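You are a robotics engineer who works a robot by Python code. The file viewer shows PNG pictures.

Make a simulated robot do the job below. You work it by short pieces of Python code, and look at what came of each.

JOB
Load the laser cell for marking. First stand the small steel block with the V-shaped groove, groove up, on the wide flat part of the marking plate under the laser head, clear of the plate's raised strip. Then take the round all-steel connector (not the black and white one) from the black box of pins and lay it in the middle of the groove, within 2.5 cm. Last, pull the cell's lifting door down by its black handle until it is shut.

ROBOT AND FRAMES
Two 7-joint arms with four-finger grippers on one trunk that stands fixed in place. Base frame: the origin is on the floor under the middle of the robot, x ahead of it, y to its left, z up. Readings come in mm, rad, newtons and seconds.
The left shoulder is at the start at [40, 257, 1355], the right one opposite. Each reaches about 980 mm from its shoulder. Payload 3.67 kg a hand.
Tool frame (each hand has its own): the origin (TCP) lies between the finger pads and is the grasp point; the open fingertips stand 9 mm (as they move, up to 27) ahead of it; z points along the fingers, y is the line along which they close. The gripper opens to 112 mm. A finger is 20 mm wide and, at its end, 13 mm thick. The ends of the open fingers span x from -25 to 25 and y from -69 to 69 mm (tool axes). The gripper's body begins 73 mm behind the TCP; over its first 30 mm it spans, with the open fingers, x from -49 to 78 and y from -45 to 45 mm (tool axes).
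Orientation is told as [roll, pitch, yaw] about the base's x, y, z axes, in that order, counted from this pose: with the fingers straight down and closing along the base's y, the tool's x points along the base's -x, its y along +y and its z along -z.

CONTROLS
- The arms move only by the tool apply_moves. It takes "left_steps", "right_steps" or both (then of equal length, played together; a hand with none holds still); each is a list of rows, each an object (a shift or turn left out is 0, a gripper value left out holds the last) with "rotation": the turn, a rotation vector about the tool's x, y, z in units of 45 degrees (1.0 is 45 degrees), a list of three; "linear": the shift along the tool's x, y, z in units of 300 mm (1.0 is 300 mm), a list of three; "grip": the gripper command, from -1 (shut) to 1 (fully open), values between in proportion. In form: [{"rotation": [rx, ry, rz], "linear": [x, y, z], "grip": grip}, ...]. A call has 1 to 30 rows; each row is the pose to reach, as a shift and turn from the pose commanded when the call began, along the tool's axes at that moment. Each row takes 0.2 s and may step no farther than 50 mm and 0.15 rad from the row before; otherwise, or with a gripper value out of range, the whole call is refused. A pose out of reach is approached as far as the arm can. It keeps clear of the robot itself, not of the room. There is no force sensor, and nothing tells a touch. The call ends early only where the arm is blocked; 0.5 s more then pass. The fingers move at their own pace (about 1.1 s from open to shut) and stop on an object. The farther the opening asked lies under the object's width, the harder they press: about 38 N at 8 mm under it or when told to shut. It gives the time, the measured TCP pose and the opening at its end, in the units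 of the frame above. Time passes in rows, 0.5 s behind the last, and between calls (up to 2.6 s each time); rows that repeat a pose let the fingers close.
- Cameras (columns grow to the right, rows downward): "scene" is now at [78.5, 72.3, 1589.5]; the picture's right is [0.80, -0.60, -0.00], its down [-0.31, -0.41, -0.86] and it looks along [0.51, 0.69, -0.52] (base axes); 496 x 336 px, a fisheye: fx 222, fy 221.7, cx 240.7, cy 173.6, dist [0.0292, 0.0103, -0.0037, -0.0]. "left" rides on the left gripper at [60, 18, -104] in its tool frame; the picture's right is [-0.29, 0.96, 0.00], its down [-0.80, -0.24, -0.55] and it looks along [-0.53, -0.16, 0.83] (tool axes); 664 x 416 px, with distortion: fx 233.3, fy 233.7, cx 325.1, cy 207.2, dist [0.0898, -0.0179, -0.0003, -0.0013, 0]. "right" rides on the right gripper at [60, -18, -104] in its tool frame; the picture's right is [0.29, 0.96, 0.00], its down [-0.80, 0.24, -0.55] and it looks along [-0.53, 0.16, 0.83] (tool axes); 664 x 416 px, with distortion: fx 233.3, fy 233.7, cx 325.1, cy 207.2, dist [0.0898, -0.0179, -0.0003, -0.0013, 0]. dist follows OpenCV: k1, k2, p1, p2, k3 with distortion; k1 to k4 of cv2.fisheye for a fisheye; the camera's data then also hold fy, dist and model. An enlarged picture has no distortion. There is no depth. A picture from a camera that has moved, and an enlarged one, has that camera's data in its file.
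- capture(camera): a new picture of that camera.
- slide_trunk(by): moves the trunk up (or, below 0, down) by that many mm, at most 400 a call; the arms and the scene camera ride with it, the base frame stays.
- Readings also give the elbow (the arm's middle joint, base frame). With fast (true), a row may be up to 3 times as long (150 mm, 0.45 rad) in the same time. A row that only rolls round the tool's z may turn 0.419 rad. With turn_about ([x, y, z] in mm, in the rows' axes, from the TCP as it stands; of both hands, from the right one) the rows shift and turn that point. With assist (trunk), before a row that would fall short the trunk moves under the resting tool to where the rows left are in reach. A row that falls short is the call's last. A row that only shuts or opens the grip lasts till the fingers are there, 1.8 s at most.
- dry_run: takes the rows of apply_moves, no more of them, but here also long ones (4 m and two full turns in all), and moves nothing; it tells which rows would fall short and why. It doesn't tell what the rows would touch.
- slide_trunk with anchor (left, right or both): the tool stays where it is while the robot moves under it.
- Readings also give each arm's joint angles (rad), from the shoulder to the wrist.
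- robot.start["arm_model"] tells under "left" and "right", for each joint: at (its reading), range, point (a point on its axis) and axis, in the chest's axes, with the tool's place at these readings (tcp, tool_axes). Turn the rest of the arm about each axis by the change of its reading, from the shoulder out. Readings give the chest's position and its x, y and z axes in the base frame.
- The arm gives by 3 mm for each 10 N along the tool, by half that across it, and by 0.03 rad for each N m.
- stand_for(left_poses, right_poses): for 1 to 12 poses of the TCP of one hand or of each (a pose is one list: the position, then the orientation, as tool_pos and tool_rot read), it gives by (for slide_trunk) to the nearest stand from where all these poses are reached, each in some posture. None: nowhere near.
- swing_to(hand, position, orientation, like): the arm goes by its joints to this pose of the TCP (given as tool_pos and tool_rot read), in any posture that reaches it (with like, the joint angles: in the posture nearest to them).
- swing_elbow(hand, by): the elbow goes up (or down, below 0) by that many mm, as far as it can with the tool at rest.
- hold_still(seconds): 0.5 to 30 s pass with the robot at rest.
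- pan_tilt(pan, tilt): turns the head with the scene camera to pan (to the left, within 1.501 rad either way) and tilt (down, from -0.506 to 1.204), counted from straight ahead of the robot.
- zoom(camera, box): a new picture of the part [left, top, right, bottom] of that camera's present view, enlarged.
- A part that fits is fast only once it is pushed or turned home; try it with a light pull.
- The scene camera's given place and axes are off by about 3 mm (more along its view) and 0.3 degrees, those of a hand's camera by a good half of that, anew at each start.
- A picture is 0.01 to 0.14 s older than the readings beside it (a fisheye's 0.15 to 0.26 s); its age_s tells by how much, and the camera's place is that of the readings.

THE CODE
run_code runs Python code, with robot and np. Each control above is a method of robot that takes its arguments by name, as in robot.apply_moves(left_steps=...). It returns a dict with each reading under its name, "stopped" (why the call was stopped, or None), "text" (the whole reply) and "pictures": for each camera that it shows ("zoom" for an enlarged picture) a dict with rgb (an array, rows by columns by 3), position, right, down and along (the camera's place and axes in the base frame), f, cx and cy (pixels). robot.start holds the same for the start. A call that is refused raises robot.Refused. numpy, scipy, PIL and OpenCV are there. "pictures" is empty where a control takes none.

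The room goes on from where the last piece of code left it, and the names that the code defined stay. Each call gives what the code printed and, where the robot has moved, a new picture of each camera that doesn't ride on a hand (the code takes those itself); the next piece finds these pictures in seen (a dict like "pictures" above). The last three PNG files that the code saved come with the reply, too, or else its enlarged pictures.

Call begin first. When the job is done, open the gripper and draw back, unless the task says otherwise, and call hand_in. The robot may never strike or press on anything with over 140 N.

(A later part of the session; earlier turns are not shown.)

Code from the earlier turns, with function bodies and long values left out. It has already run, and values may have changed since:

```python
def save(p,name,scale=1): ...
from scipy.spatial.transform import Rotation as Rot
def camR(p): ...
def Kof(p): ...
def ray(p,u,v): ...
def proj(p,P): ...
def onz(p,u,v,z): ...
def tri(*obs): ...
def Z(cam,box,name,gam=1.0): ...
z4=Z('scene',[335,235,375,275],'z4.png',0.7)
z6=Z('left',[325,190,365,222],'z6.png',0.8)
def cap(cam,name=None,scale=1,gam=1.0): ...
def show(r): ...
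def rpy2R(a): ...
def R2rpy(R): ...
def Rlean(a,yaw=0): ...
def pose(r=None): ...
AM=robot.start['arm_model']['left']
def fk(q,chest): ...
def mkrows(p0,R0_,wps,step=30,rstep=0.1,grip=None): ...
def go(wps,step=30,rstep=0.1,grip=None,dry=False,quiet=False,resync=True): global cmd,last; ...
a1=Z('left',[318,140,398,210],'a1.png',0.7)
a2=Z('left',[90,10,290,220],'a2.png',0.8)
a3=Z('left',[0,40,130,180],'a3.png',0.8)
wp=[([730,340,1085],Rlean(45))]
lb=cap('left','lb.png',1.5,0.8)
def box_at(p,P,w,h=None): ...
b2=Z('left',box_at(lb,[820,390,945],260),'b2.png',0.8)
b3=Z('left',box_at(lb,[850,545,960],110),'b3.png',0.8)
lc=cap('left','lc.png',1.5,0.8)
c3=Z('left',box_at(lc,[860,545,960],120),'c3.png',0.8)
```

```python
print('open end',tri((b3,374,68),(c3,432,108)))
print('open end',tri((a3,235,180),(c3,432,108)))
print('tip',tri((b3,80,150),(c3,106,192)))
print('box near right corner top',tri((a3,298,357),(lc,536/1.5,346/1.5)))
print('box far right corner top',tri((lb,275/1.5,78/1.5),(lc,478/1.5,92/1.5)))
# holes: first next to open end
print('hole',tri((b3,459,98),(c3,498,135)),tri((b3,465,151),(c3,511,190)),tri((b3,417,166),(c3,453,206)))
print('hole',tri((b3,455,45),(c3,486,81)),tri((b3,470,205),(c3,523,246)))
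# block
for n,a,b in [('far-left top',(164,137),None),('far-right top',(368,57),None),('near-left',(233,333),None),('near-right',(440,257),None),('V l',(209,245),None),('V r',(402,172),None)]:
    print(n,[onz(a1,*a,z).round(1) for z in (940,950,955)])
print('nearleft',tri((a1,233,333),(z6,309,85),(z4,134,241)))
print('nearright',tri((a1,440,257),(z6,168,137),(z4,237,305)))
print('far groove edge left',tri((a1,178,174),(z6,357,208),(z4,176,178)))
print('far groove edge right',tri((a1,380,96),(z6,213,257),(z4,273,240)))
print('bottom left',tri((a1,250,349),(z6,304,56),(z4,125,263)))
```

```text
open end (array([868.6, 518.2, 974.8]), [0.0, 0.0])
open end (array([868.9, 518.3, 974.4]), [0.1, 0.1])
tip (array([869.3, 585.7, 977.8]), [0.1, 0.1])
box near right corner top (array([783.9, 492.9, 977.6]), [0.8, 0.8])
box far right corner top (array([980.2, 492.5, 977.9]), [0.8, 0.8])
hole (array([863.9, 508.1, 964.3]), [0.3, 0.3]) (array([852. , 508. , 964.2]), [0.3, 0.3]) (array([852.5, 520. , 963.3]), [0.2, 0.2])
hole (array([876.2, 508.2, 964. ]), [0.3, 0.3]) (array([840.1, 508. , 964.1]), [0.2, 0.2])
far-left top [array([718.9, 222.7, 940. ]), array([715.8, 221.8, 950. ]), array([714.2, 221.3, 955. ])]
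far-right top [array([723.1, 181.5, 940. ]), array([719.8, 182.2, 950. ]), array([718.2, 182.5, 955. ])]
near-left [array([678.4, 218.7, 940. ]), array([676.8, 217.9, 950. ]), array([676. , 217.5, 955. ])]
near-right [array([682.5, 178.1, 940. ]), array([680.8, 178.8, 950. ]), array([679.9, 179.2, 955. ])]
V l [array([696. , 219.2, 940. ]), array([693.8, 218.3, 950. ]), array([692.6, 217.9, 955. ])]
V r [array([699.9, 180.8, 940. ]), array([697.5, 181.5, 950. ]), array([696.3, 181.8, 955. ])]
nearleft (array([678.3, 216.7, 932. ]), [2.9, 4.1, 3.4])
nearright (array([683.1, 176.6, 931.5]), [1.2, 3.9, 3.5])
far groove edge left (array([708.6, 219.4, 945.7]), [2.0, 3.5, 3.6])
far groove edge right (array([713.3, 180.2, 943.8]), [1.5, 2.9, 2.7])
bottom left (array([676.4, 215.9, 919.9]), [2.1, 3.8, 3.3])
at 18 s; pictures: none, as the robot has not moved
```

```python
go([([700,280,1060],Rlean(40)),([650,262,1020],Rlean(40))])
ld=cap('left','ld.png',1.5,0.8)
d1=Z('left',box_at(ld,[697,199,940],100),'d1.png',0.7)
go([([655,200,1005],Rlean(35,5))])
le=cap('left')
e1=Z('left',box_at(le,[697,199,940],130),'e1.png',0.7)
```

```text
pos [ 649.1  262.1 1020.8] err [-0.9  0.1  0.8] [-0.001  0.001 -0.   ] w 111.7 stop None q [-0.698, 2.276, 0.642, 1.995, -1.838, 0.805, 1.185] elbow [216.9, 514.3, 1325.7] chest [4.1, 1.0, 1153.2]
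pos [ 653.4  198.8 1006.2] err [-1.6 -1.2  1.2] [ 0.001 -0.     0.002] w 111.7 stop None q [-0.833, 2.45, 0.782, 1.908, -1.752, 0.923, 1.321] elbow [263.6, 460.3, 1331.0] chest [4.7, -1.4, 1154.2]
at 23 s; pictures: scene, ld.png, d1.png, e1.png
```

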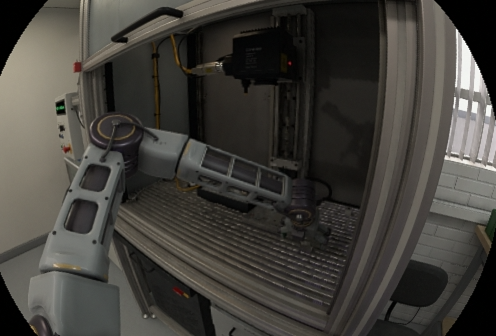

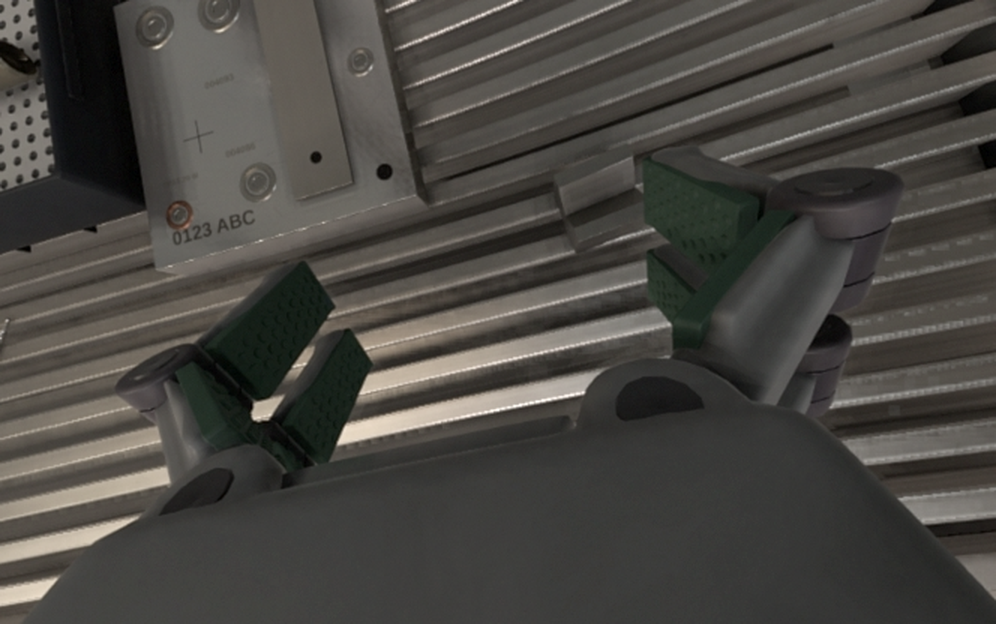

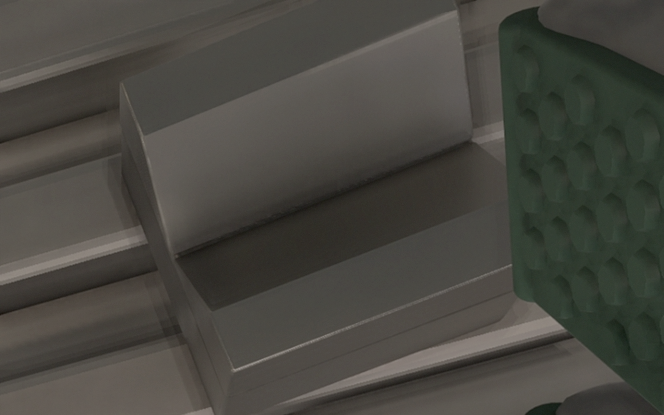

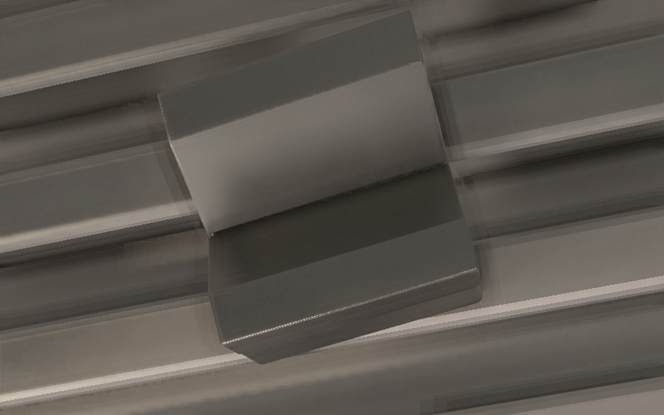

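```python
print('far-left top',tri((a1,164,137),(d1,122,83),(e1,160,95)))
print('near-left top',tri((a1,233,333),(d1,234,372),(e1,223,344)))
print('groove far-left',tri((a1,178,174),(d1,144,135),(e1,172,139)))
print('groove far-right',tri((a1,380,96),(d1,459,10),(e1,423,62)))
print('V left',tri((a1,209,245),(d1,177,258),(e1,213,235)))
print('V right',tri((a1,402,172),(d1,472,141),(e1,446,162)))
print('near right top',tri((a1,440,257),(e1,478,267)))
print('near right bottom',tri((a1,437,281),(e1,481,300),(d1,505,320)))
print('near left bottom',tri((a1,250,349),(e1,263,364)))
from scipy.optimize import least_squares
lo=np.array(AM['range'])[:,0];hi=np.array(AM['range'])[:,1]
def ik(p,R,q0,chest):
    def f(q):
        t,Rr,_=fk(q,chest); return np.r_[t+[4,0,-4]-p,200*Rot.from_matrix(Rr@R.T).as_rotvec(),0.3*(q-q0)]
    s=least_squares(f,np.clip(q0,lo+.011,hi-.011),bounds=(lo+.01,hi-.01)); return s.x.round(2),np.linalg.norm(s.fun[:6]).round(1)
q0=np.array([-0.892, 2.162, 0.757, 1.318, -1.368, 0.639, 0.272])
for a in (35,40,42,45,50):
  for cz in (1100,1155):
    print(a,cz,ik(np.array([872,553,988]),Rlean(a),q0,np.array([4,0,cz])))
for a in (15,20,25,30):
    print(a,ik(np.array([812,430,960]),Rlean(a),q0,np.array([4,0,1155])))
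```

```text
far-left top (array([716. , 221.8, 950.8]), [0.5, 0.5, 0.1])
near-left top (array([677.2, 217.9, 950.5]), [0.5, 0.3, 0.1])
groove far-left (array([708.6, 220.9, 951.2]), [0.7, 0.4, 0.4])
groove far-right (array([712.3, 182.2, 951.3]), [0.6, 0.5, 0.1])
V left (array([696.8, 219.4, 938.6]), [0.5, 0.3, 0.2])
V right (array([700.7, 181.1, 939.1]), [0.7, 0.4, 0.3])
near right top (array([680.2, 179.1, 955.9]), [0.5, 0.5])
near right bottom (array([681.2, 178.9, 924.2]), [0.5, 0.3, 0.2])
near left bottom (array([677.3, 217.4, 922.9]), [0.3, 0.3])
35 1100 (array([-1.14,  2.56,  0.47,  0.65, -0.52,  0.75, -0.29]), np.float64(23.6))
35 1155 (array([-1.14,  2.56,  0.36,  0.76, -0.41,  0.61, -0.31]), np.float64(30.2))
40 1100 (array([-1.14,  2.56,  0.44,  0.66, -0.43,  0.68, -0.33]), np.float64(13.5))
40 1155 (array([-1.14,  2.56,  0.33,  0.78, -0.32,  0.54, -0.38]), np.float64(21.2))
42 1100 (array([-1.14,  2.56,  0.42,  0.67, -0.39,  0.66, -0.36]), np.float64(9.6))
42 1155 (array([-1.14,  2.56,  0.31,  0.78, -0.27,  0.5 , -0.41]), np.float64(17.9))
45 1100 (array([-1.14,  2.56,  0.4 ,  0.68, -0.33,  0.61, -0.4 ]), np.float64(4.0))
45 1155 (array([-1.14,  2.56,  0.29,  0.8 , -0.19,  0.46, -0.47]), np.float64(13.2))
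50 1100 (array([-1.14,  2.49,  0.51,  0.75, -0.46,  0.51, -0.38]), np.float64(0.0))
50 1155 (array([-1.14,  2.56,  0.26,  0.82, -0.01,  0.37, -0.63]), np.float64(6.3))
15 (array([-1.14,  2.56,  0.65,  0.93, -0.89,  0.97,  0.08]), np.float64(22.2))
20 (array([-1.14,  2.56,  0.64,  0.94, -0.89,  0.91,  0.09]), np.float64(10.3))
25 (array([-1.14,  2.54,  0.64,  0.96, -0.91,  0.85,  0.11]), np.float64(0.0))
30 (array([-1.14,  2.46,  0.72,  1.07, -1.1 ,  0.76,  0.21]), np.float64(0.0))
at 23 s; pictures: none, as the robot has not moved
```

```python
for cz in (1000,1030,1060,1090):
    print(cz,'con',[ (a,ik(np.array([868,553,995]),Rlean(a),q0,np.array([4,0,cz]))) for a in (38,42,46)])
    print(cz,'plate',[ (a,ik(np.array([808,430,985]),Rlean(a),q0,np.array([4,0,cz]))) for a in (20,25)])
for a in (36,38,40,42,45):
    print(a,robot.stand_for(left_poses=[[868,553,995,*R2rpy(Rlean(a))]])['text'])
def finger(p,u,v,ty,r=None):
    P,R=pose(r); o,d=ray(p,u,v); o=R.T@(o-P); d=R.T@d
    return (o+d*(ty-o[1])/d[1]).round(1)
for u,v,ty in [(644,158,56),(645,222,56),(648,251,56),(649,300,56),(303,262,-56),(334,306,-56),(347,329,-56),(372,363,-56)]:
    print(finger(le,u/1.5,v/1.5,ty))
```

```text
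1000 con [(38, (array([-1.14,  2.56,  0.79,  0.47, -0.79,  0.96, -0.26]), np.float64(16.3))), (42, (array([-1.14,  2.56,  0.76,  0.47, -0.72,  0.92, -0.29]), np.float64(7.4))), (46, (array([-1.14,  2.53,  0.78,  0.51, -0.74,  0.86, -0.3 ]), np.float64(0.0)))]
1000 plate [(20, (array([-1.14,  2.56,  1.15,  0.7 , -1.24,  1.37,  0.07]), np.float64(5.8))), (25, (array([-1.04,  2.54,  0.92,  0.8 , -1.07,  1.22,  0.08]), np.float64(0.0)))]
1030 con [(38, (array([-1.14,  2.56,  0.68,  0.52, -0.68,  0.9 , -0.28]), np.float64(13.9))), (42, (array([-1.14,  2.56,  0.64,  0.52, -0.61,  0.86, -0.31]), np.float64(5.2))), (46, (array([-1.14,  2.5 ,  0.74,  0.59, -0.72,  0.79, -0.28]), np.float64(0.0)))]
1030 plate [(20, (array([-1.14,  2.56,  1.05,  0.73, -1.16,  1.31,  0.07]), np.float64(2.6))), (25, (array([-1.06,  2.52,  0.9 ,  0.86, -1.08,  1.16,  0.11]), np.float64(0.0)))]
1060 con [(38, (array([-1.14,  2.56,  0.58,  0.57, -0.59,  0.84, -0.29]), np.float64(12.9))), (42, (array([-1.14,  2.56,  0.54,  0.57, -0.52,  0.79, -0.33]), np.float64(4.4))), (46, (array([-1.14,  2.5 ,  0.65,  0.64, -0.64,  0.72, -0.3 ]), np.float64(0.0)))]
1060 plate [(20, (array([-1.14,  2.56,  0.96,  0.76, -1.09,  1.24,  0.07]), np.float64(0.6))), (25, (array([-1.08,  2.5 ,  0.89,  0.9 , -1.09,  1.11,  0.13]), np.float64(0.0)))]
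1090 con [(38, (array([-1.14,  2.56,  0.49,  0.62, -0.5 ,  0.77, -0.31]), np.float64(13.4))), (42, (array([-1.14,  2.56,  0.46,  0.63, -0.43,  0.71, -0.35]), np.float64(5.3))), (46, (array([-1.14,  2.52,  0.52,  0.67, -0.49,  0.64, -0.35]), np.float64(0.0)))]
1090 plate [(20, (array([-1.14,  2.56,  0.87,  0.8 , -1.03,  1.17,  0.07]), np.float64(0.1))), (25, (array([-1.1 ,  2.48,  0.87,  0.94, -1.1 ,  1.06,  0.14]), np.float64(0.0)))]
36 by: None
38 by: None
40 by: None
42 by: None
45 by: None
[27.3 56.  10. ]
[ 6.8 56.  11.1]
[-3.1 56.   9.5]
[-24.7  56.   11. ]
[ 28.3 -56.    5.2]
[  9.6 -56.    5.9]
[ -0.4 -56.    4.8]
[-19.7 -56.    6.2]
at 23 s; pictures: scene
```

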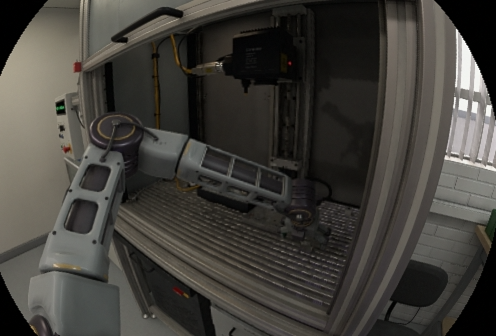

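```python
go([([670,198,1050],Rlean(27,5.7))])
r=robot.slide_trunk(by=-75,anchor='left'); last=r; show(r); print(r['right_tool_pos'])
def gw(w): return w/56.-1
def grip(g,n=1):
    global last
    r=robot.apply_moves(left_steps=[{'grip':g}]*n); last=r; print('w',r['left_grip_width'],r['left_tool_pos'],r['stopped']); return r
cmd=list(pose(r))
print(R2rpy(Rlean(27,5.7)))
```

```text
pos [ 669.3  196.5 1049.7] err [-0.7 -1.5 -0.3] [ 0.002  0.004 -0.001] w 111.7 stop None q [-0.843, 2.487, 0.878, 1.731, -1.461, 1.056, 1.066] elbow [271.4, 449.6, 1335.4] chest [4.7, -1.5, 1154.7]
{'stopped': None, 'time': 25.2, 'left_tool_pos': [668.7, 198.1, 1052.5], 'left_tool_rot': [-0.003, 0.471, -3.045], 'left_grip_width': 111.7, 'left_joint angles': [-0.777, 2.494, 0.941, 1.662, -1.365, 1.166, 0.979], 'left_elbow': [260.5, 448.9, 1280.5], 'trunk travel left (down, up)': [-200.0, 314.0], 'chest position': [4.2, -0.7, 1082.3]}
[449.1, -256.5, 1219.0]
[ 0.          0.4712389  -3.04210889]
at 25 s; pictures: scene
```

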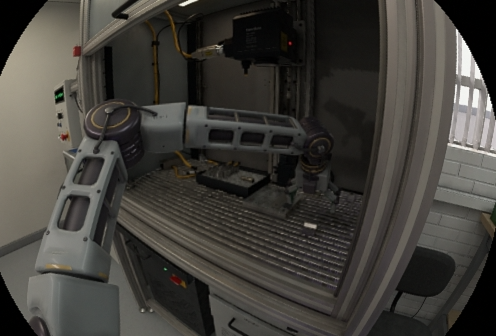

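```python
def mv(*wps,**k):
    global cmd
    cmd=list(pose()); return go(list(wps),**k)
grip(gw(40),2); f40=cap('left'); r40=last
g1=Z('left',[230,70,450,250],'g1.png',0.6)
grip(gw(72),2); f72=cap('left'); r72=last
g2=Z('left',[200,70,460,260],'g2.png',0.6)
robot.pan_tilt(pan=0.45,tilt=0.4)
sc=cap('scene')
g3=Z('scene',box_at(sc,[680,200,1010],90,90),'g3.png',0.6)
```

```text
w 40.0 [670.6, 196.9, 1051.8] None
w 71.9 [670.4, 197.0, 1051.4] None
at 29 s; pictures: scene, g1.png, g2.png, g3.png
```

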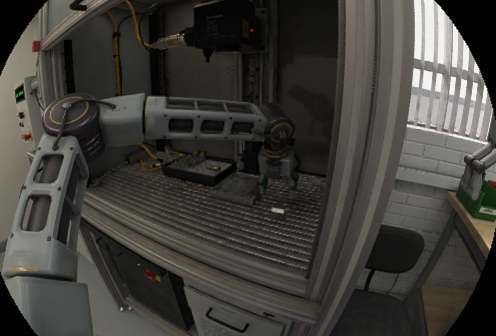

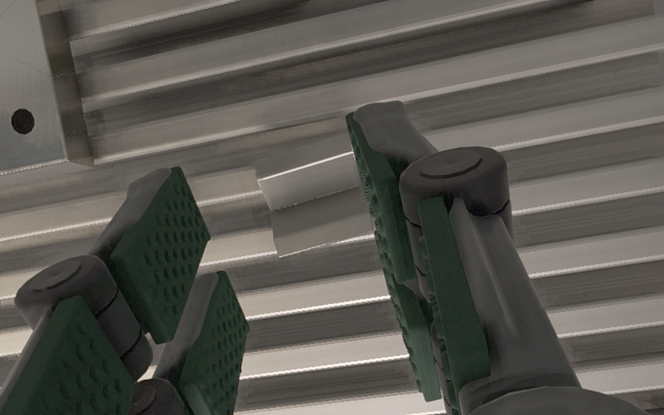

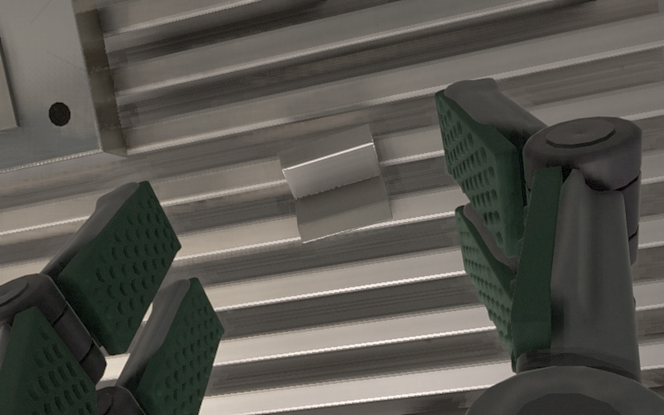

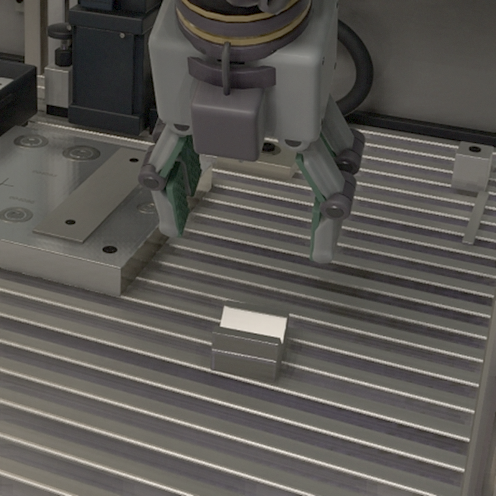

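```python
for u,v,ty in [(179,167,-20),(210,238,-20),(223,271,-20),(249,327,-20)]: print(40,finger(g1,u,v,ty,r40))
for u,v,ty in [(147,181,-36),(181,246,-36),(197,278,-36),(224,331,-36),(436,94,36),(447,170,36),(456,209,36),(465,272,36)]: print(72,finger(g2,u,v,ty,r72))
print([onz(g2,u,v,951).round(1) for u,v in [(283,169),(373,142),(302,243),(392,218)]])
yawb=5.7
Rb=Rlean(27,yawb)
ex=Rot.from_euler('z',yawb,degrees=True).apply([1,0,0])
Bc=np.array([698.5,200.3,0])
Pg=Bc-2*ex+[0,0,964]
mv((Pg+[0,0,35],Rb))
mv((Pg+[0,0,35],Rb))
lf=cap('left')
g4=Z('left',[200,70,460,260],'g4.png',0.6)
sc=cap('scene')
g5=Z('scene',box_at(sc,[690,200,970],60,60),'g5.png',0.6)
```

```text
40 [ 27.7 -20.   21.9]
40 [  8.6 -20.   22.4]
40 [ -0.7 -20.   21.4]
40 [-20.3 -20.   23.1]
72 [ 27.4 -36.   19.6]
72 [  8.2 -36.   20.2]
72 [ -2.1 -36.   20.1]
72 [-21.4 -36.   20.1]
72 [26.6 36.  21.6]
72 [ 6.5 36.  25.2]
72 [-2.7 36.  21.1]
72 [-24.6  36.   24.6]
[array([710.2, 219.9, 951. ]), array([714.1, 181.3, 951. ]), array([678.5, 217.1, 951. ]), array([682.6, 178.2, 951. ])]
pos [693.8 200.6 998.9] err [-2.7  0.5 -0.1] [-0.004  0.002 -0.002] w 71.9 stop None q [-0.857, 2.522, 0.902, 1.618, -1.4, 1.077, 0.981] elbow [280.2, 439.7, 1259.4] chest [4.6, 0.4, 1078.7]
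pos [ 698.   198.7 1000.3] err [ 1.5 -1.4  1.3] [ 0.001 -0.008  0.007] w 71.9 stop None q [-0.859, 2.534, 0.899, 1.609, -1.407, 1.073, 0.993] elbow [284.2, 438.4, 1261.2] chest [4.6, 0.2, 1078.7]
at 30 s; pictures: scene, g4.png, g5.png
```

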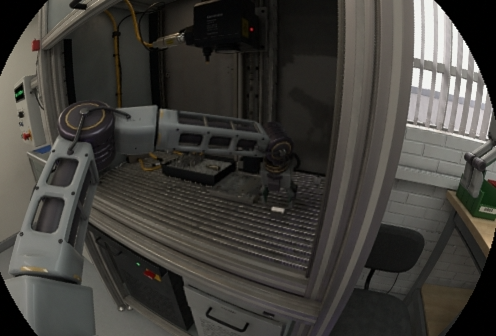

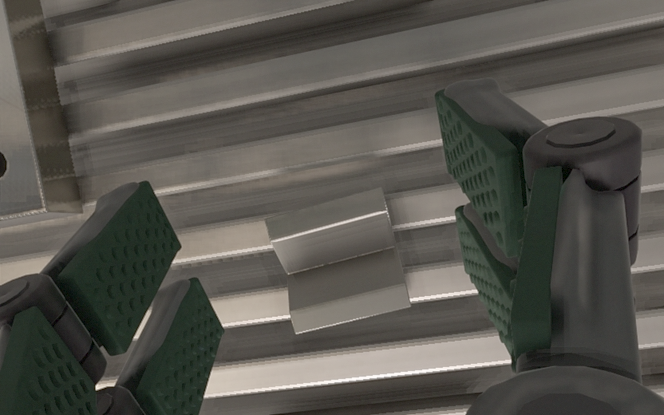

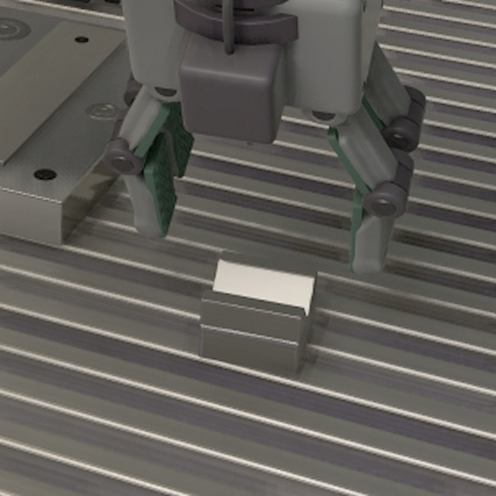

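```python
c=[onz(g4,u,v,951) for u,v in [(265,214),(382,187),(296,334),(411,306)]]
print(np.round(c,1),np.mean(c,0))
Bc=np.mean(c,0)*[1,1,0]
Pg=Bc-2*ex+[0,0,964]
mv((Pg,Rb),step=12)
lf=cap('left')
g4=Z('left',[200,100,460,290],'g4.png',0.6)
sc=cap('scene')
g5=Z('scene',box_at(sc,[690,200,950],50,50),'g5.png',0.6)
```

```text
[[717.7 220.7 951. ]
 [720.  181.9 951. ]
 [677.  216.9 951. ]
 [681.2 178.1 951. ]] [698.9581276  199.39687185 951.        ]
pos [697.8 199.9 962. ] err [ 0.8  0.7 -2. ] [-0.003  0.002 -0.001] w 71.9 stop None q [-0.908, 2.524, 0.881, 1.634, -1.456, 1.023, 1.023] elbow [289.0, 438.1, 1250.7] chest [4.4, 0.6, 1080.7]
at 31 s; pictures: scene, g4.png, g5.png
```

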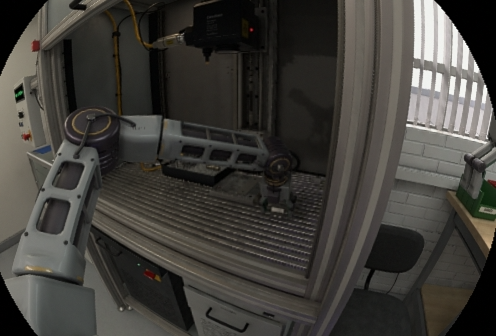

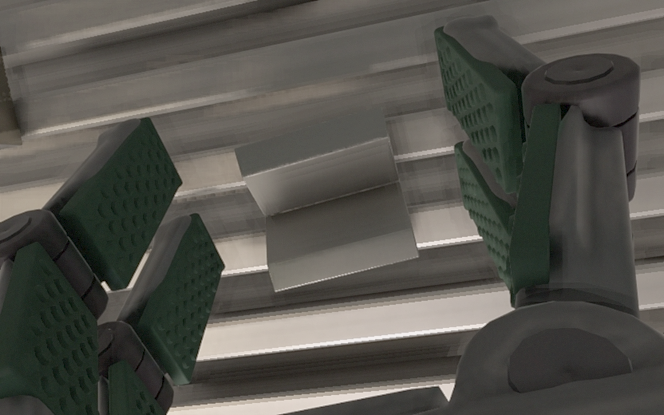

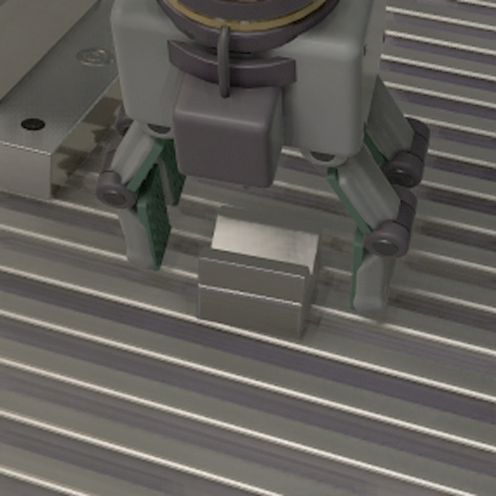

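```python
grip(gw(46),1)
grip(gw(28),3)
rg=last; Pgr,Rgr=pose()
h1=Z('left',[230,100,450,280],'h1.png',0.6)
go([(cmd[0]+[0,0,25],cmd[1])],step=10)
h2=Z('left',[230,100,450,280],'h2.png',0.6)
sc=cap('scene')
h3=Z('scene',box_at(sc,[690,200,960],50,50),'h3.png',0.6)
```

```text
w 46.4 [698.9, 200.1, 962.9] None
w 40.1 [698.7, 200.2, 962.6] None
pos [698.  199.8 988. ] err [ 1.   0.6 -1. ] [-0.003  0.003 -0.001] w 40.1 stop None q [-0.878, 2.529, 0.895, 1.614, -1.414, 1.059, 0.99] elbow [285.6, 434.9, 1257.5] chest [4.6, 0.5, 1080.6]
at 34 s; pictures: scene, h1.png, h2.png, h3.png
```

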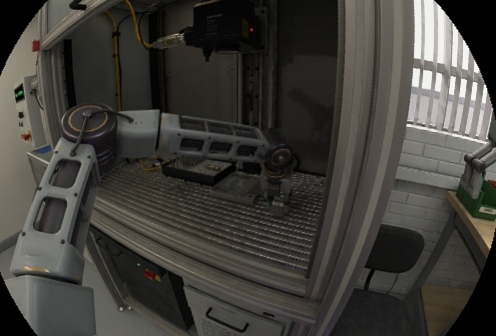

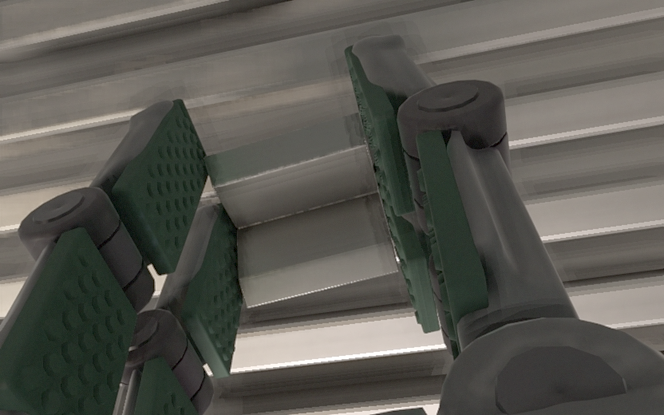

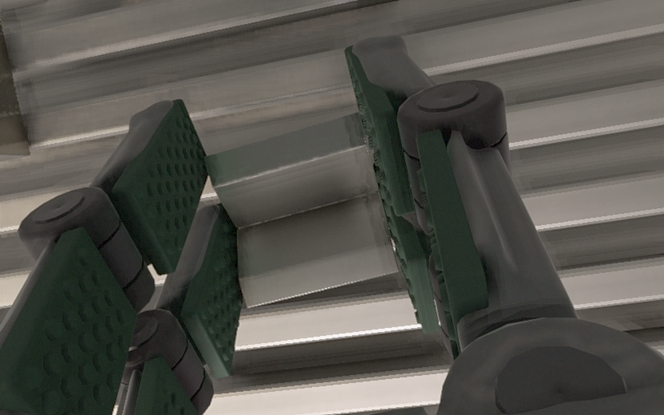

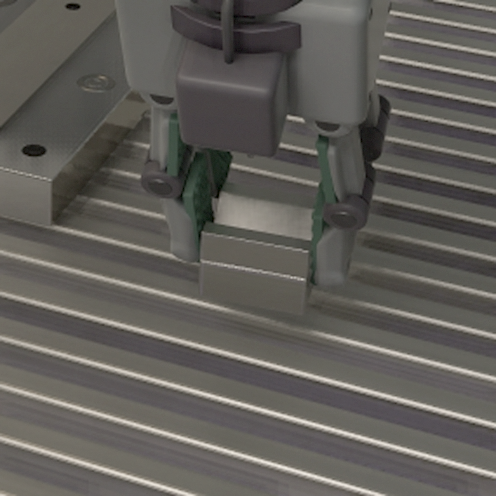

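```python
Rp=Rlean(27,0)
wp=[([700,205,1025],Rb),([790,420,1025],Rp),([808,429,1000],Rp)]
go(wp,step=20,dry=True)
go(wp,step=20)
li=cap('left','li.png',1.5,0.7)
i2=Z('left',[230,100,450,280],'i2.png',0.6)
sc=cap('scene')
i3=Z('scene',box_at(sc,[810,430,970],50,50),'i3.png',0.6)
```

```text
16 every row is in reach
pos [809.8 431.1 996.4] err [ 1.8  2.1 -3.6] [-0.002  0.001 -0.002] w 40.1 stop None q [-1.094, 2.447, 0.956, 0.962, -1.185, 1.079, 0.169] elbow [302.2, 459.7, 1193.9] chest [5.8, 1.0, 1077.9]
at 37 s; pictures: scene, li.png, i2.png, i3.png
```

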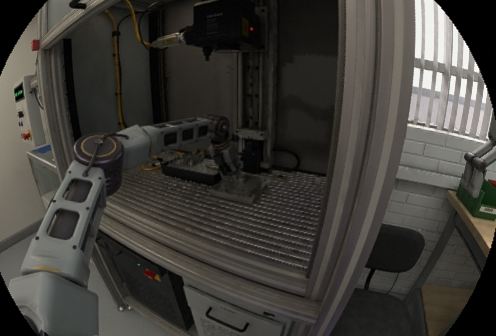

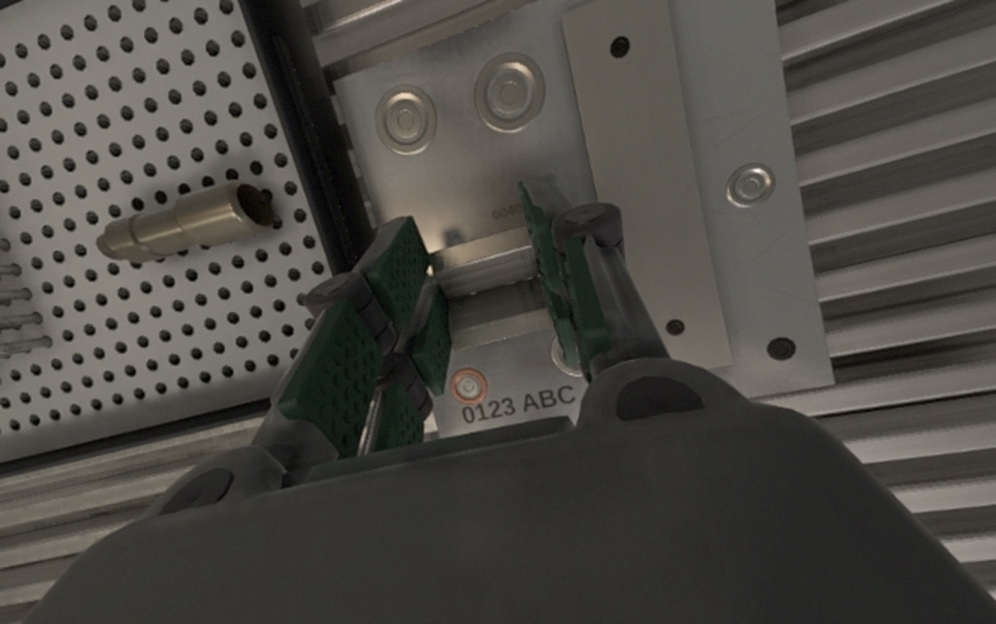

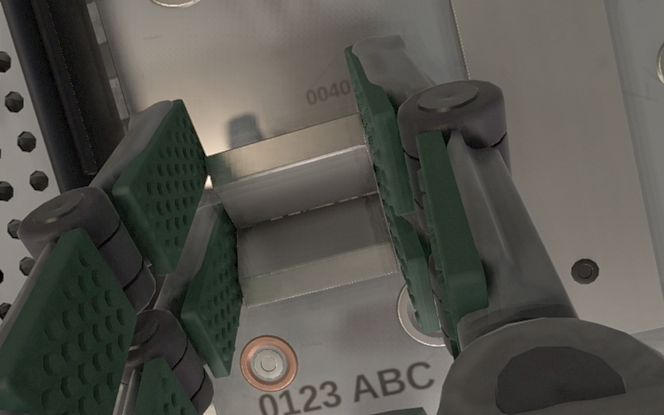

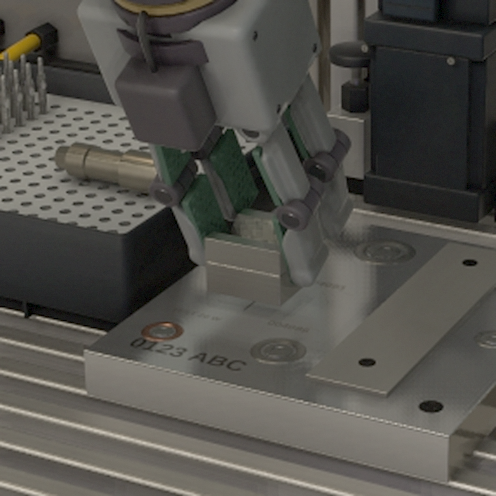

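```python
print('red',tri((a2,229,329),(b2,208,355),(i2,268,364)))
print('sh1',tri((a2,364.5,272),(b2,413.5,284.5),(i2,584,271)))
def rel(d,step=10,**k): return go([(cmd[0]+np.array(d,float),cmd[1])],step=step,**k)
rel([0,-1,-8],step=4)
for i in range(4):
    rel([0,0,-2])
j2=Z('left',[230,100,450,280],'j2.png',0.6)
sc=cap('scene')
j3=Z('scene',box_at(sc,[810,430,960],40,40),'j3.png',0.6)
```

```text
red (array([764.4, 460. , 944.8]), [0.4, 0.2, 0.6])
sh1 (array([772. , 358.3, 947.7]), [0.2, 0.2, 0.1])
pos [809.5 428.7 990.1] err [ 1.5  0.7 -1.9] [-0.002  0.001 -0.002] w 40.1 stop None q [-1.098, 2.445, 0.949, 0.974, -1.187, 1.065, 0.176] elbow [303.3, 460.4, 1194.2] chest [5.4, 0.9, 1077.9]
pos [808.5 428.1 988.3] err [ 0.5  0.1 -1.7] [-0.001 -0.002  0.   ] w 40.1 stop None q [-1.098, 2.442, 0.946, 0.983, -1.19, 1.059, 0.183] elbow [304.5, 465.0, 1193.9] chest [5.5, 1.0, 1077.9]
pos [808.9 429.5 985.9] err [ 0.9  1.5 -2.1] [-0.002  0.001 -0.   ] w 40.1 stop None q [-1.101, 2.443, 0.946, 0.977, -1.187, 1.058, 0.18] elbow [303.3, 460.1, 1196.3] chest [5.4, 0.9, 1077.9]
pos [808.4 429.7 985.9] err [ 0.4  1.7 -0.1] [-0.004 -0.001 -0.001] w 40.1 stop None q [-1.101, 2.443, 0.944, 0.979, -1.187, 1.056, 0.18] elbow [304.4, 461.2, 1190.8] chest [4.5, -0.1, 1078.3]
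pos [807.8 428.4 986. ] err [-0.2  0.4  2. ] [-0.003  0.001 -0.001] w 40.1 stop None q [-1.117, 2.436, 0.981, 0.977, -1.213, 1.072, 0.185] elbow [305.2, 463.4, 1187.8] chest [5.5, 0.1, 1077.5]
at 41 s; pictures: scene, j2.png, j3.png
```

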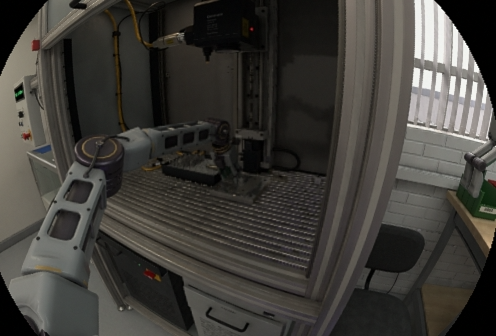

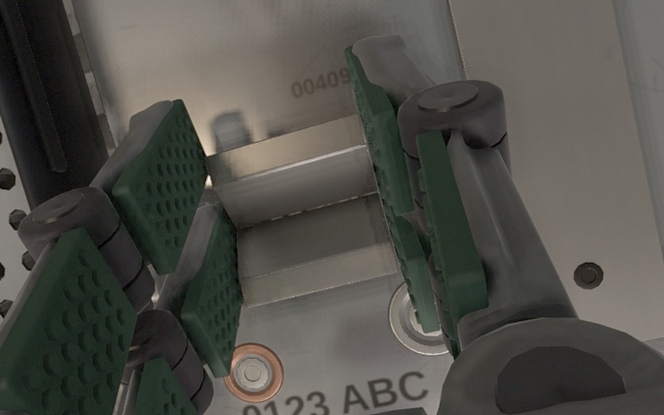

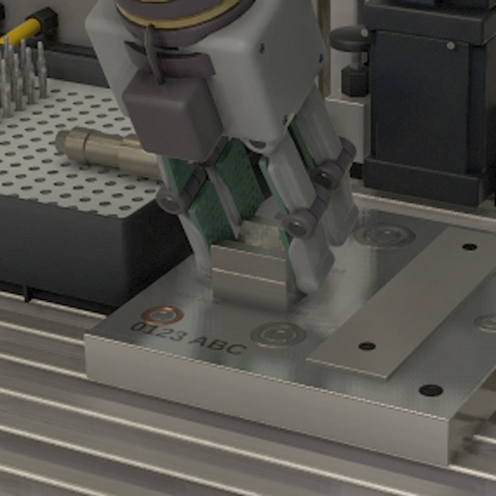

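```python
rel([0,0,2])
grip(gw(60),2)
rel([-10,0,55],step=15)
k1=Z('left',[230,100,450,280],'k1.png',0.6)
sc=cap('scene')
k3=Z('scene',box_at(sc,[820,470,960],60,60),'k3.png',0.6)
```

```text
pos [807.8 428.4 986. ] err [-0.2  0.4  0. ] [-0.003  0.001 -0.001] w 40.1 stop None q [-1.117, 2.435, 0.981, 0.977, -1.213, 1.072, 0.183] elbow [305.2, 463.4, 1187.8] chest [5.4, 0.1, 1077.6]
w 59.4 [809.3, 428.5, 985.2] None
pos [ 798.8  428.8 1039.9] err [ 0.8  0.8 -1.1] [-0.004  0.003 -0.001] w 59.4 stop None q [-1.037, 2.443, 0.974, 0.962, -1.185, 1.154, 0.168] elbow [295.1, 462.1, 1210.1] chest [5.6, 0.1, 1077.6]
at 44 s; pictures: scene, k1.png, k3.png
```

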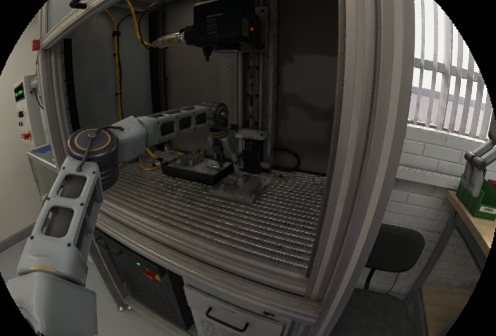

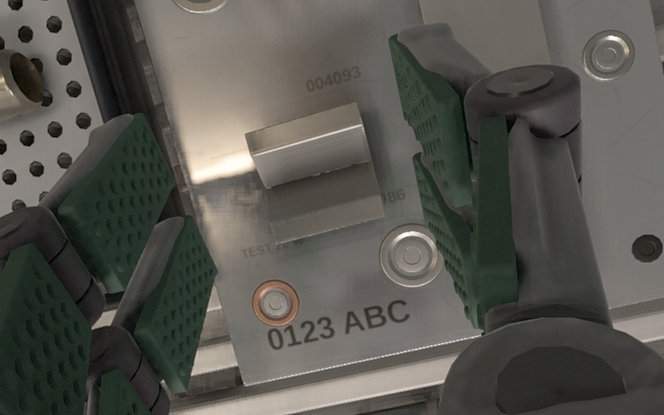

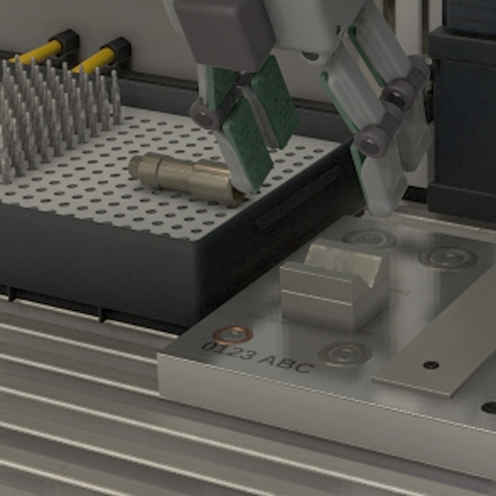

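```python
Rc=Rlean(47,0)
wp=[([815,480,1065],Rlean(42)),([850,553,1045],Rc)]
go(wp+[([869,553,999],Rc)],dry=True)
go(wp,step=25,grip=gw(82))
lm=cap('left','lm.png',1.5,0.7)
m1=Z('left',box_at(lm,[869,553,975],190),'m1.png',0.6)
sc=cap('scene')
m3=Z('scene',box_at(sc,[850,520,980],50,50),'m3.png',0.6)
```

```text
8 every row is in reach
pos [ 852.2  554.2 1042.6] err [ 2.2  1.2 -2.4] [-0.001  0.007 -0.007] w 81.6 stop None q [-1.15, 2.354, 1.0, 0.768, -1.073, 0.792, -0.145] elbow [291.6, 485.2, 1173.1] chest [6.7, 1.2, 1080.2]
at 46 s; pictures: scene, lm.png, m1.png, m3.png
```

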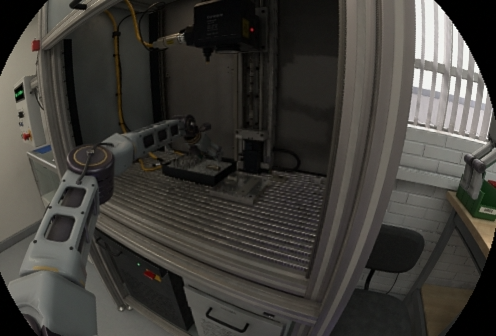

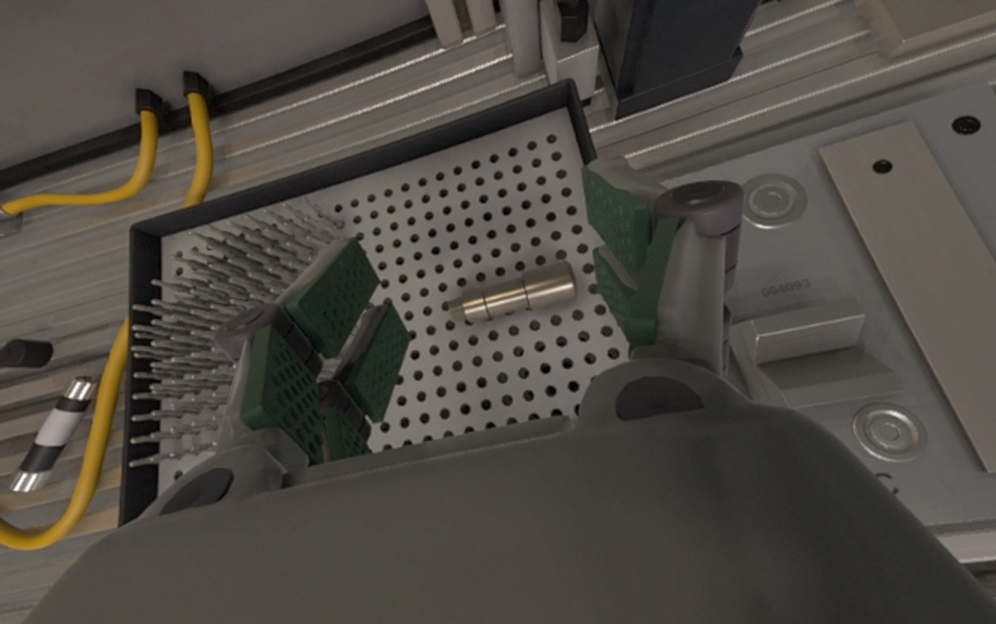

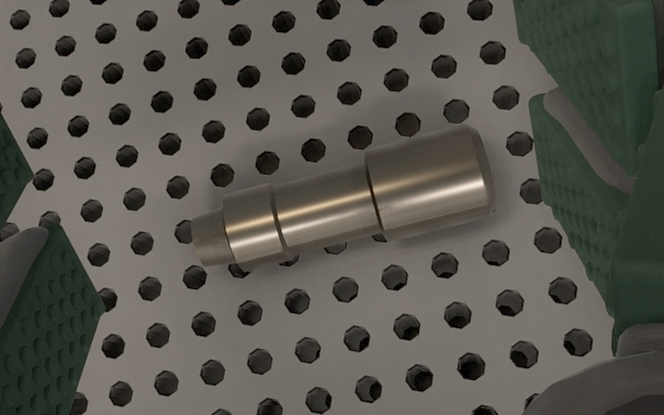

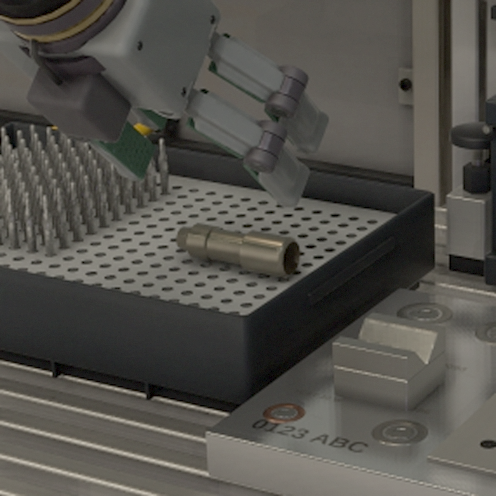

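```python
for n,uv in [('big far',(468,124)),('big near',(492,214)),('end mid',(491,167)),('step far',(365,152)),('step near',(384,236)),('mid far',(272,183)),('mid near',(290,261)),('tip far',(193,218)),('tip near',(204,266))]:
    print(n,onz(m1,*uv,975).round(1))
print([onz(m1,*uv,964).round(1) for uv in [(492,52),(506,97),(519,143),(533,190),(547,240),(562,290)]])
print(tri((m1,519,143),(c3,486,81),(b3,455,45)),tri((m1,533,190),(c3,498,135),(b3,459,98)),tri((m1,547,240),(c3,511,190),(b3,465,151)))
print('wall',[onz(c3,*uv,978).round(1) for uv in [(540,20),(560,20),(640,400),(662,400)]])
print('wall foot', [onz(b3,*uv,964).round(1) for uv in [(465,50),(485,230)]])
print('blk',[onz(k1,*uv,973).round(1) for uv in [(246,134),(356,102),(274,246),(385,217),(251,155),(361,124)]])
print('blk',tri((k1,361,124),(lm,865/1.5,316/1.5)),tri((k1,251,155),(lm,757/1.5,338/1.5)))
```

```text
big far [880.5 519.3 975. ]
big near [858.7 519.5 975. ]
end mid [869.3 517.  975. ]
step far [880.5 543.4 975. ]
step near [859.9 543.8 975. ]
mid far [879.1 566.4 975. ]
mid near [859.7 566.2 975. ]
tip far [875.8 587.  975. ]
tip near [863.6 586.5 975. ]
[array([900.5, 508.1, 964. ]), array([888.3, 507.9, 964. ]), array([876.3, 508.1, 964. ]), array([864.4, 508. , 964. ]), array([852. , 508.2, 964. ]), array([840.1, 508.2, 964. ])]
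(array([876.2, 508.1, 964. ]), [0.1, 0.2, 0.3]) (array([864.1, 508.1, 964.2]), [0.2, 0.2, 0.4]) (array([852.1, 508.1, 964. ]), [0.1, 0.3, 0.2])
wall [array([878.3, 494. , 978. ]), array([877.2, 490.3, 978. ]), array([802.1, 492.2, 978. ]), array([801.2, 488.5, 978. ])]
wall foot [array([874. , 505.9, 964. ]), array([833.7, 505.3, 964. ])]
blk [array([828.9, 449.2, 973. ]), array([829. , 410.4, 973. ]), array([789., 450., 973.]), array([789.4, 410.2, 973. ]), array([821.6, 449.5, 973. ]), array([821.6, 410.5, 973. ])]
blk (array([821.3, 410.6, 976. ]), [0.1, 0.1]) (array([821.2, 449.2, 974.4]), [0.2, 0.2])
at 46 s; pictures: none, as the robot has not moved
```

```python
grip(gw(79),1)
go([([867,551.5,1030],Rc),([867.5,551.5,1015],Rc)],step=8)
lm=cap('left')
n1=Z('left',[200,100,460,290],'n1.png',0.6)
sc=cap('scene')
n3=Z('scene',box_at(sc,[865,545,985],36,36),'n3.png',0.6)
```

```text
w 78.5 [852.2, 554.0, 1042.1] None
pos [ 869.9  554.6 1014.4] err [ 2.4  3.1 -0.6] [-0.003  0.005 -0.01 ] w 78.5 stop None q [-1.162, 2.466, 0.749, 0.654, -0.735, 0.71, -0.281] elbow [312.9, 460.8, 1176.9] chest [5.6, -0.1, 1081.2]
at 48 s; pictures: scene, n1.png, n3.png
```

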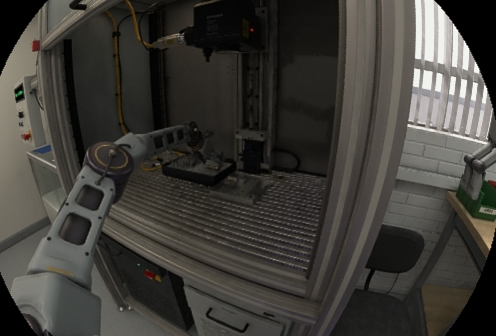

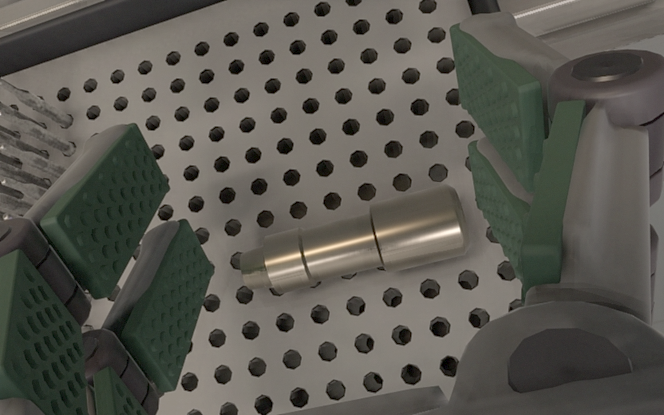

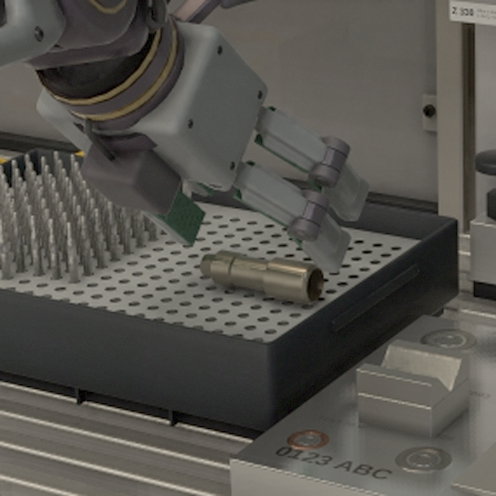

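```python
def intool(X,r=None):
    P,R=pose(r); return (R.T@(np.array(X)-P)).round(1)
e1_=onz(n1,463,220,975); e2_=onz(n1,243,272,975)
print(e1_,e2_,intool(e1_),intool(e2_))
rel([-0.5,-2.5,-5],step=5)
rel([0,0,-6],step=3)
n1=Z('left',[200,100,460,290],'n1.png',0.6)
sc=cap('scene')
n3=Z('scene',box_at(sc,[865,545,985],36,36),'n3.png',0.6)
```

```text
[868.21412904 518.67926996 975.        ] [869.18952118 588.20478231 975.        ] [-29.7  35.8  26.1] [-29.3 -33.7  26.2]
pos [ 869.   550.8 1009.6] err [ 2.   1.8 -0.4] [-0.001  0.005 -0.009] w 78.5 stop None q [-1.155, 2.459, 0.738, 0.681, -0.744, 0.691, -0.267] elbow [311.9, 461.6, 1176.0] chest [5.5, -0.1, 1081.2]
pos [ 868.8  549.3 1001.9] err [ 1.8  0.3 -2.1] [-0.001  0.005 -0.008] w 78.5 stop None q [-1.161, 2.457, 0.735, 0.689, -0.744, 0.679, -0.264] elbow [310.5, 461.9, 1176.1] chest [5.6, -0.0, 1081.2]
at 50 s; pictures: scene, n1.png, n3.png
```

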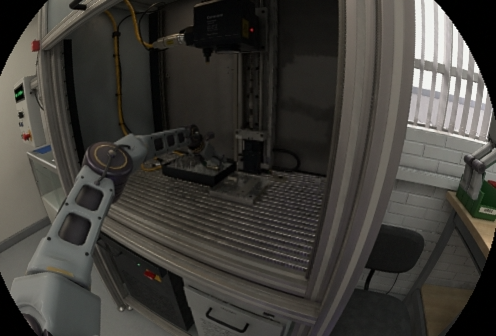

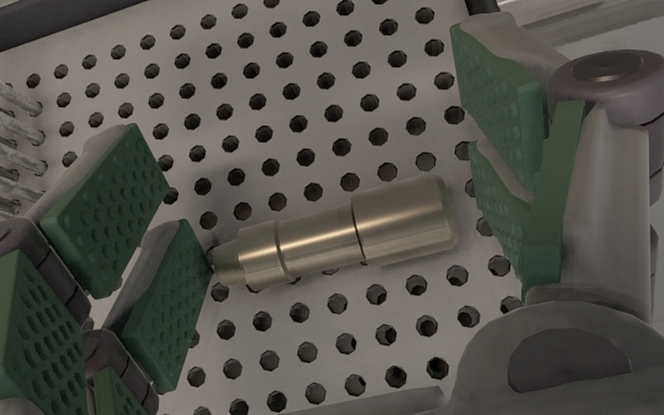

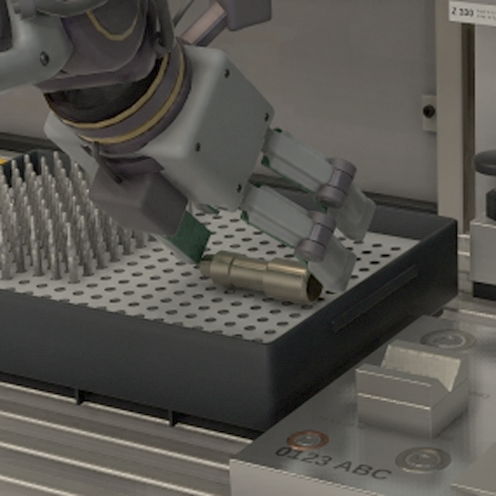

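```python
e1_=onz(n1,455,210,975); e2_=onz(n1,211,265,975)
print(e1_,e2_,intool(e1_),intool(e2_))
rel([0.5,3,-2.5],step=3)
n1=Z('left',[200,100,460,290],'n1.png',0.6)
sc=cap('scene')
n3=Z('scene',box_at(sc,[865,545,985],36,36),'n3.png',0.6)
```

```text
[867.83870147 516.24242349 975.        ] [869.96101895 588.29308209 975.        ] [-20.1  33.   18. ] [-19. -39.  19.]
pos [868.8 554.1 999.3] err [ 1.3  2.1 -2.2] [-0.001  0.005 -0.008] w 78.5 stop None q [-1.155, 2.468, 0.688, 0.682, -0.681, 0.67, -0.293] elbow [310.6, 456.4, 1175.6] chest [5.5, -0.0, 1081.0]
at 51 s; pictures: scene, n1.png, n3.png
```

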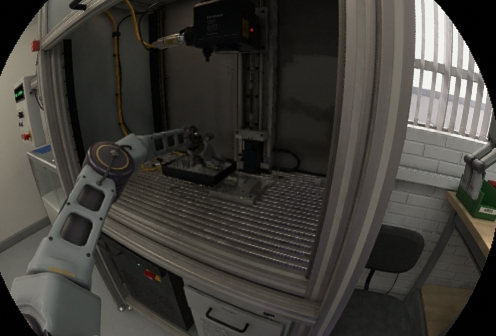

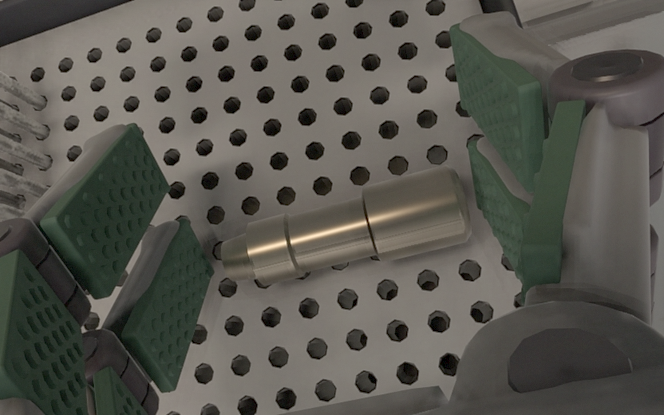

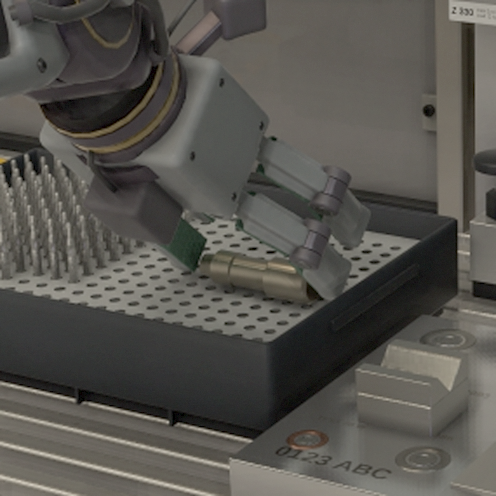

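```python
rel([0.5,-1,-0.7],step=3)
grip(gw(74),1)
grip(gw(68),2)
grip(gw(60),2)
Pc0,Rc0=pose()
o1=Z('left',[200,100,460,290],'o1.png',0.6)
rel([0,0,10],step=4)
o2=Z('left',[200,100,460,290],'o2.png',0.6)
sc=cap('scene')
o3=Z('scene',box_at(sc,[865,545,985],36,36),'o3.png',0.6)
```

```text
pos [870.4 551.8 999.9] err [ 2.4  0.8 -0.9] [-0.001  0.005 -0.008] w 78.5 stop None q [-1.161, 2.473, 0.691, 0.674, -0.677, 0.672, -0.293] elbow [311.1, 455.2, 1177.0] chest [5.6, -0.1, 1081.0]
w 73.5 [870.3, 552.1, 999.5] None
w 67.9 [869.1, 551.7, 998.7] None
w 67.9 [869.2, 551.9, 998.8] None
pos [ 868.9  553.4 1008.4] err [ 0.9  2.4 -2.4] [ 0.001  0.001 -0.006] w 67.9 stop None q [-1.143, 2.47, 0.684, 0.681, -0.679, 0.679, -0.291] elbow [312.8, 458.1, 1177.1] chest [5.6, -0.1, 1081.0]
at 55 s; pictures: scene, o1.png, o2.png, o3.png
```

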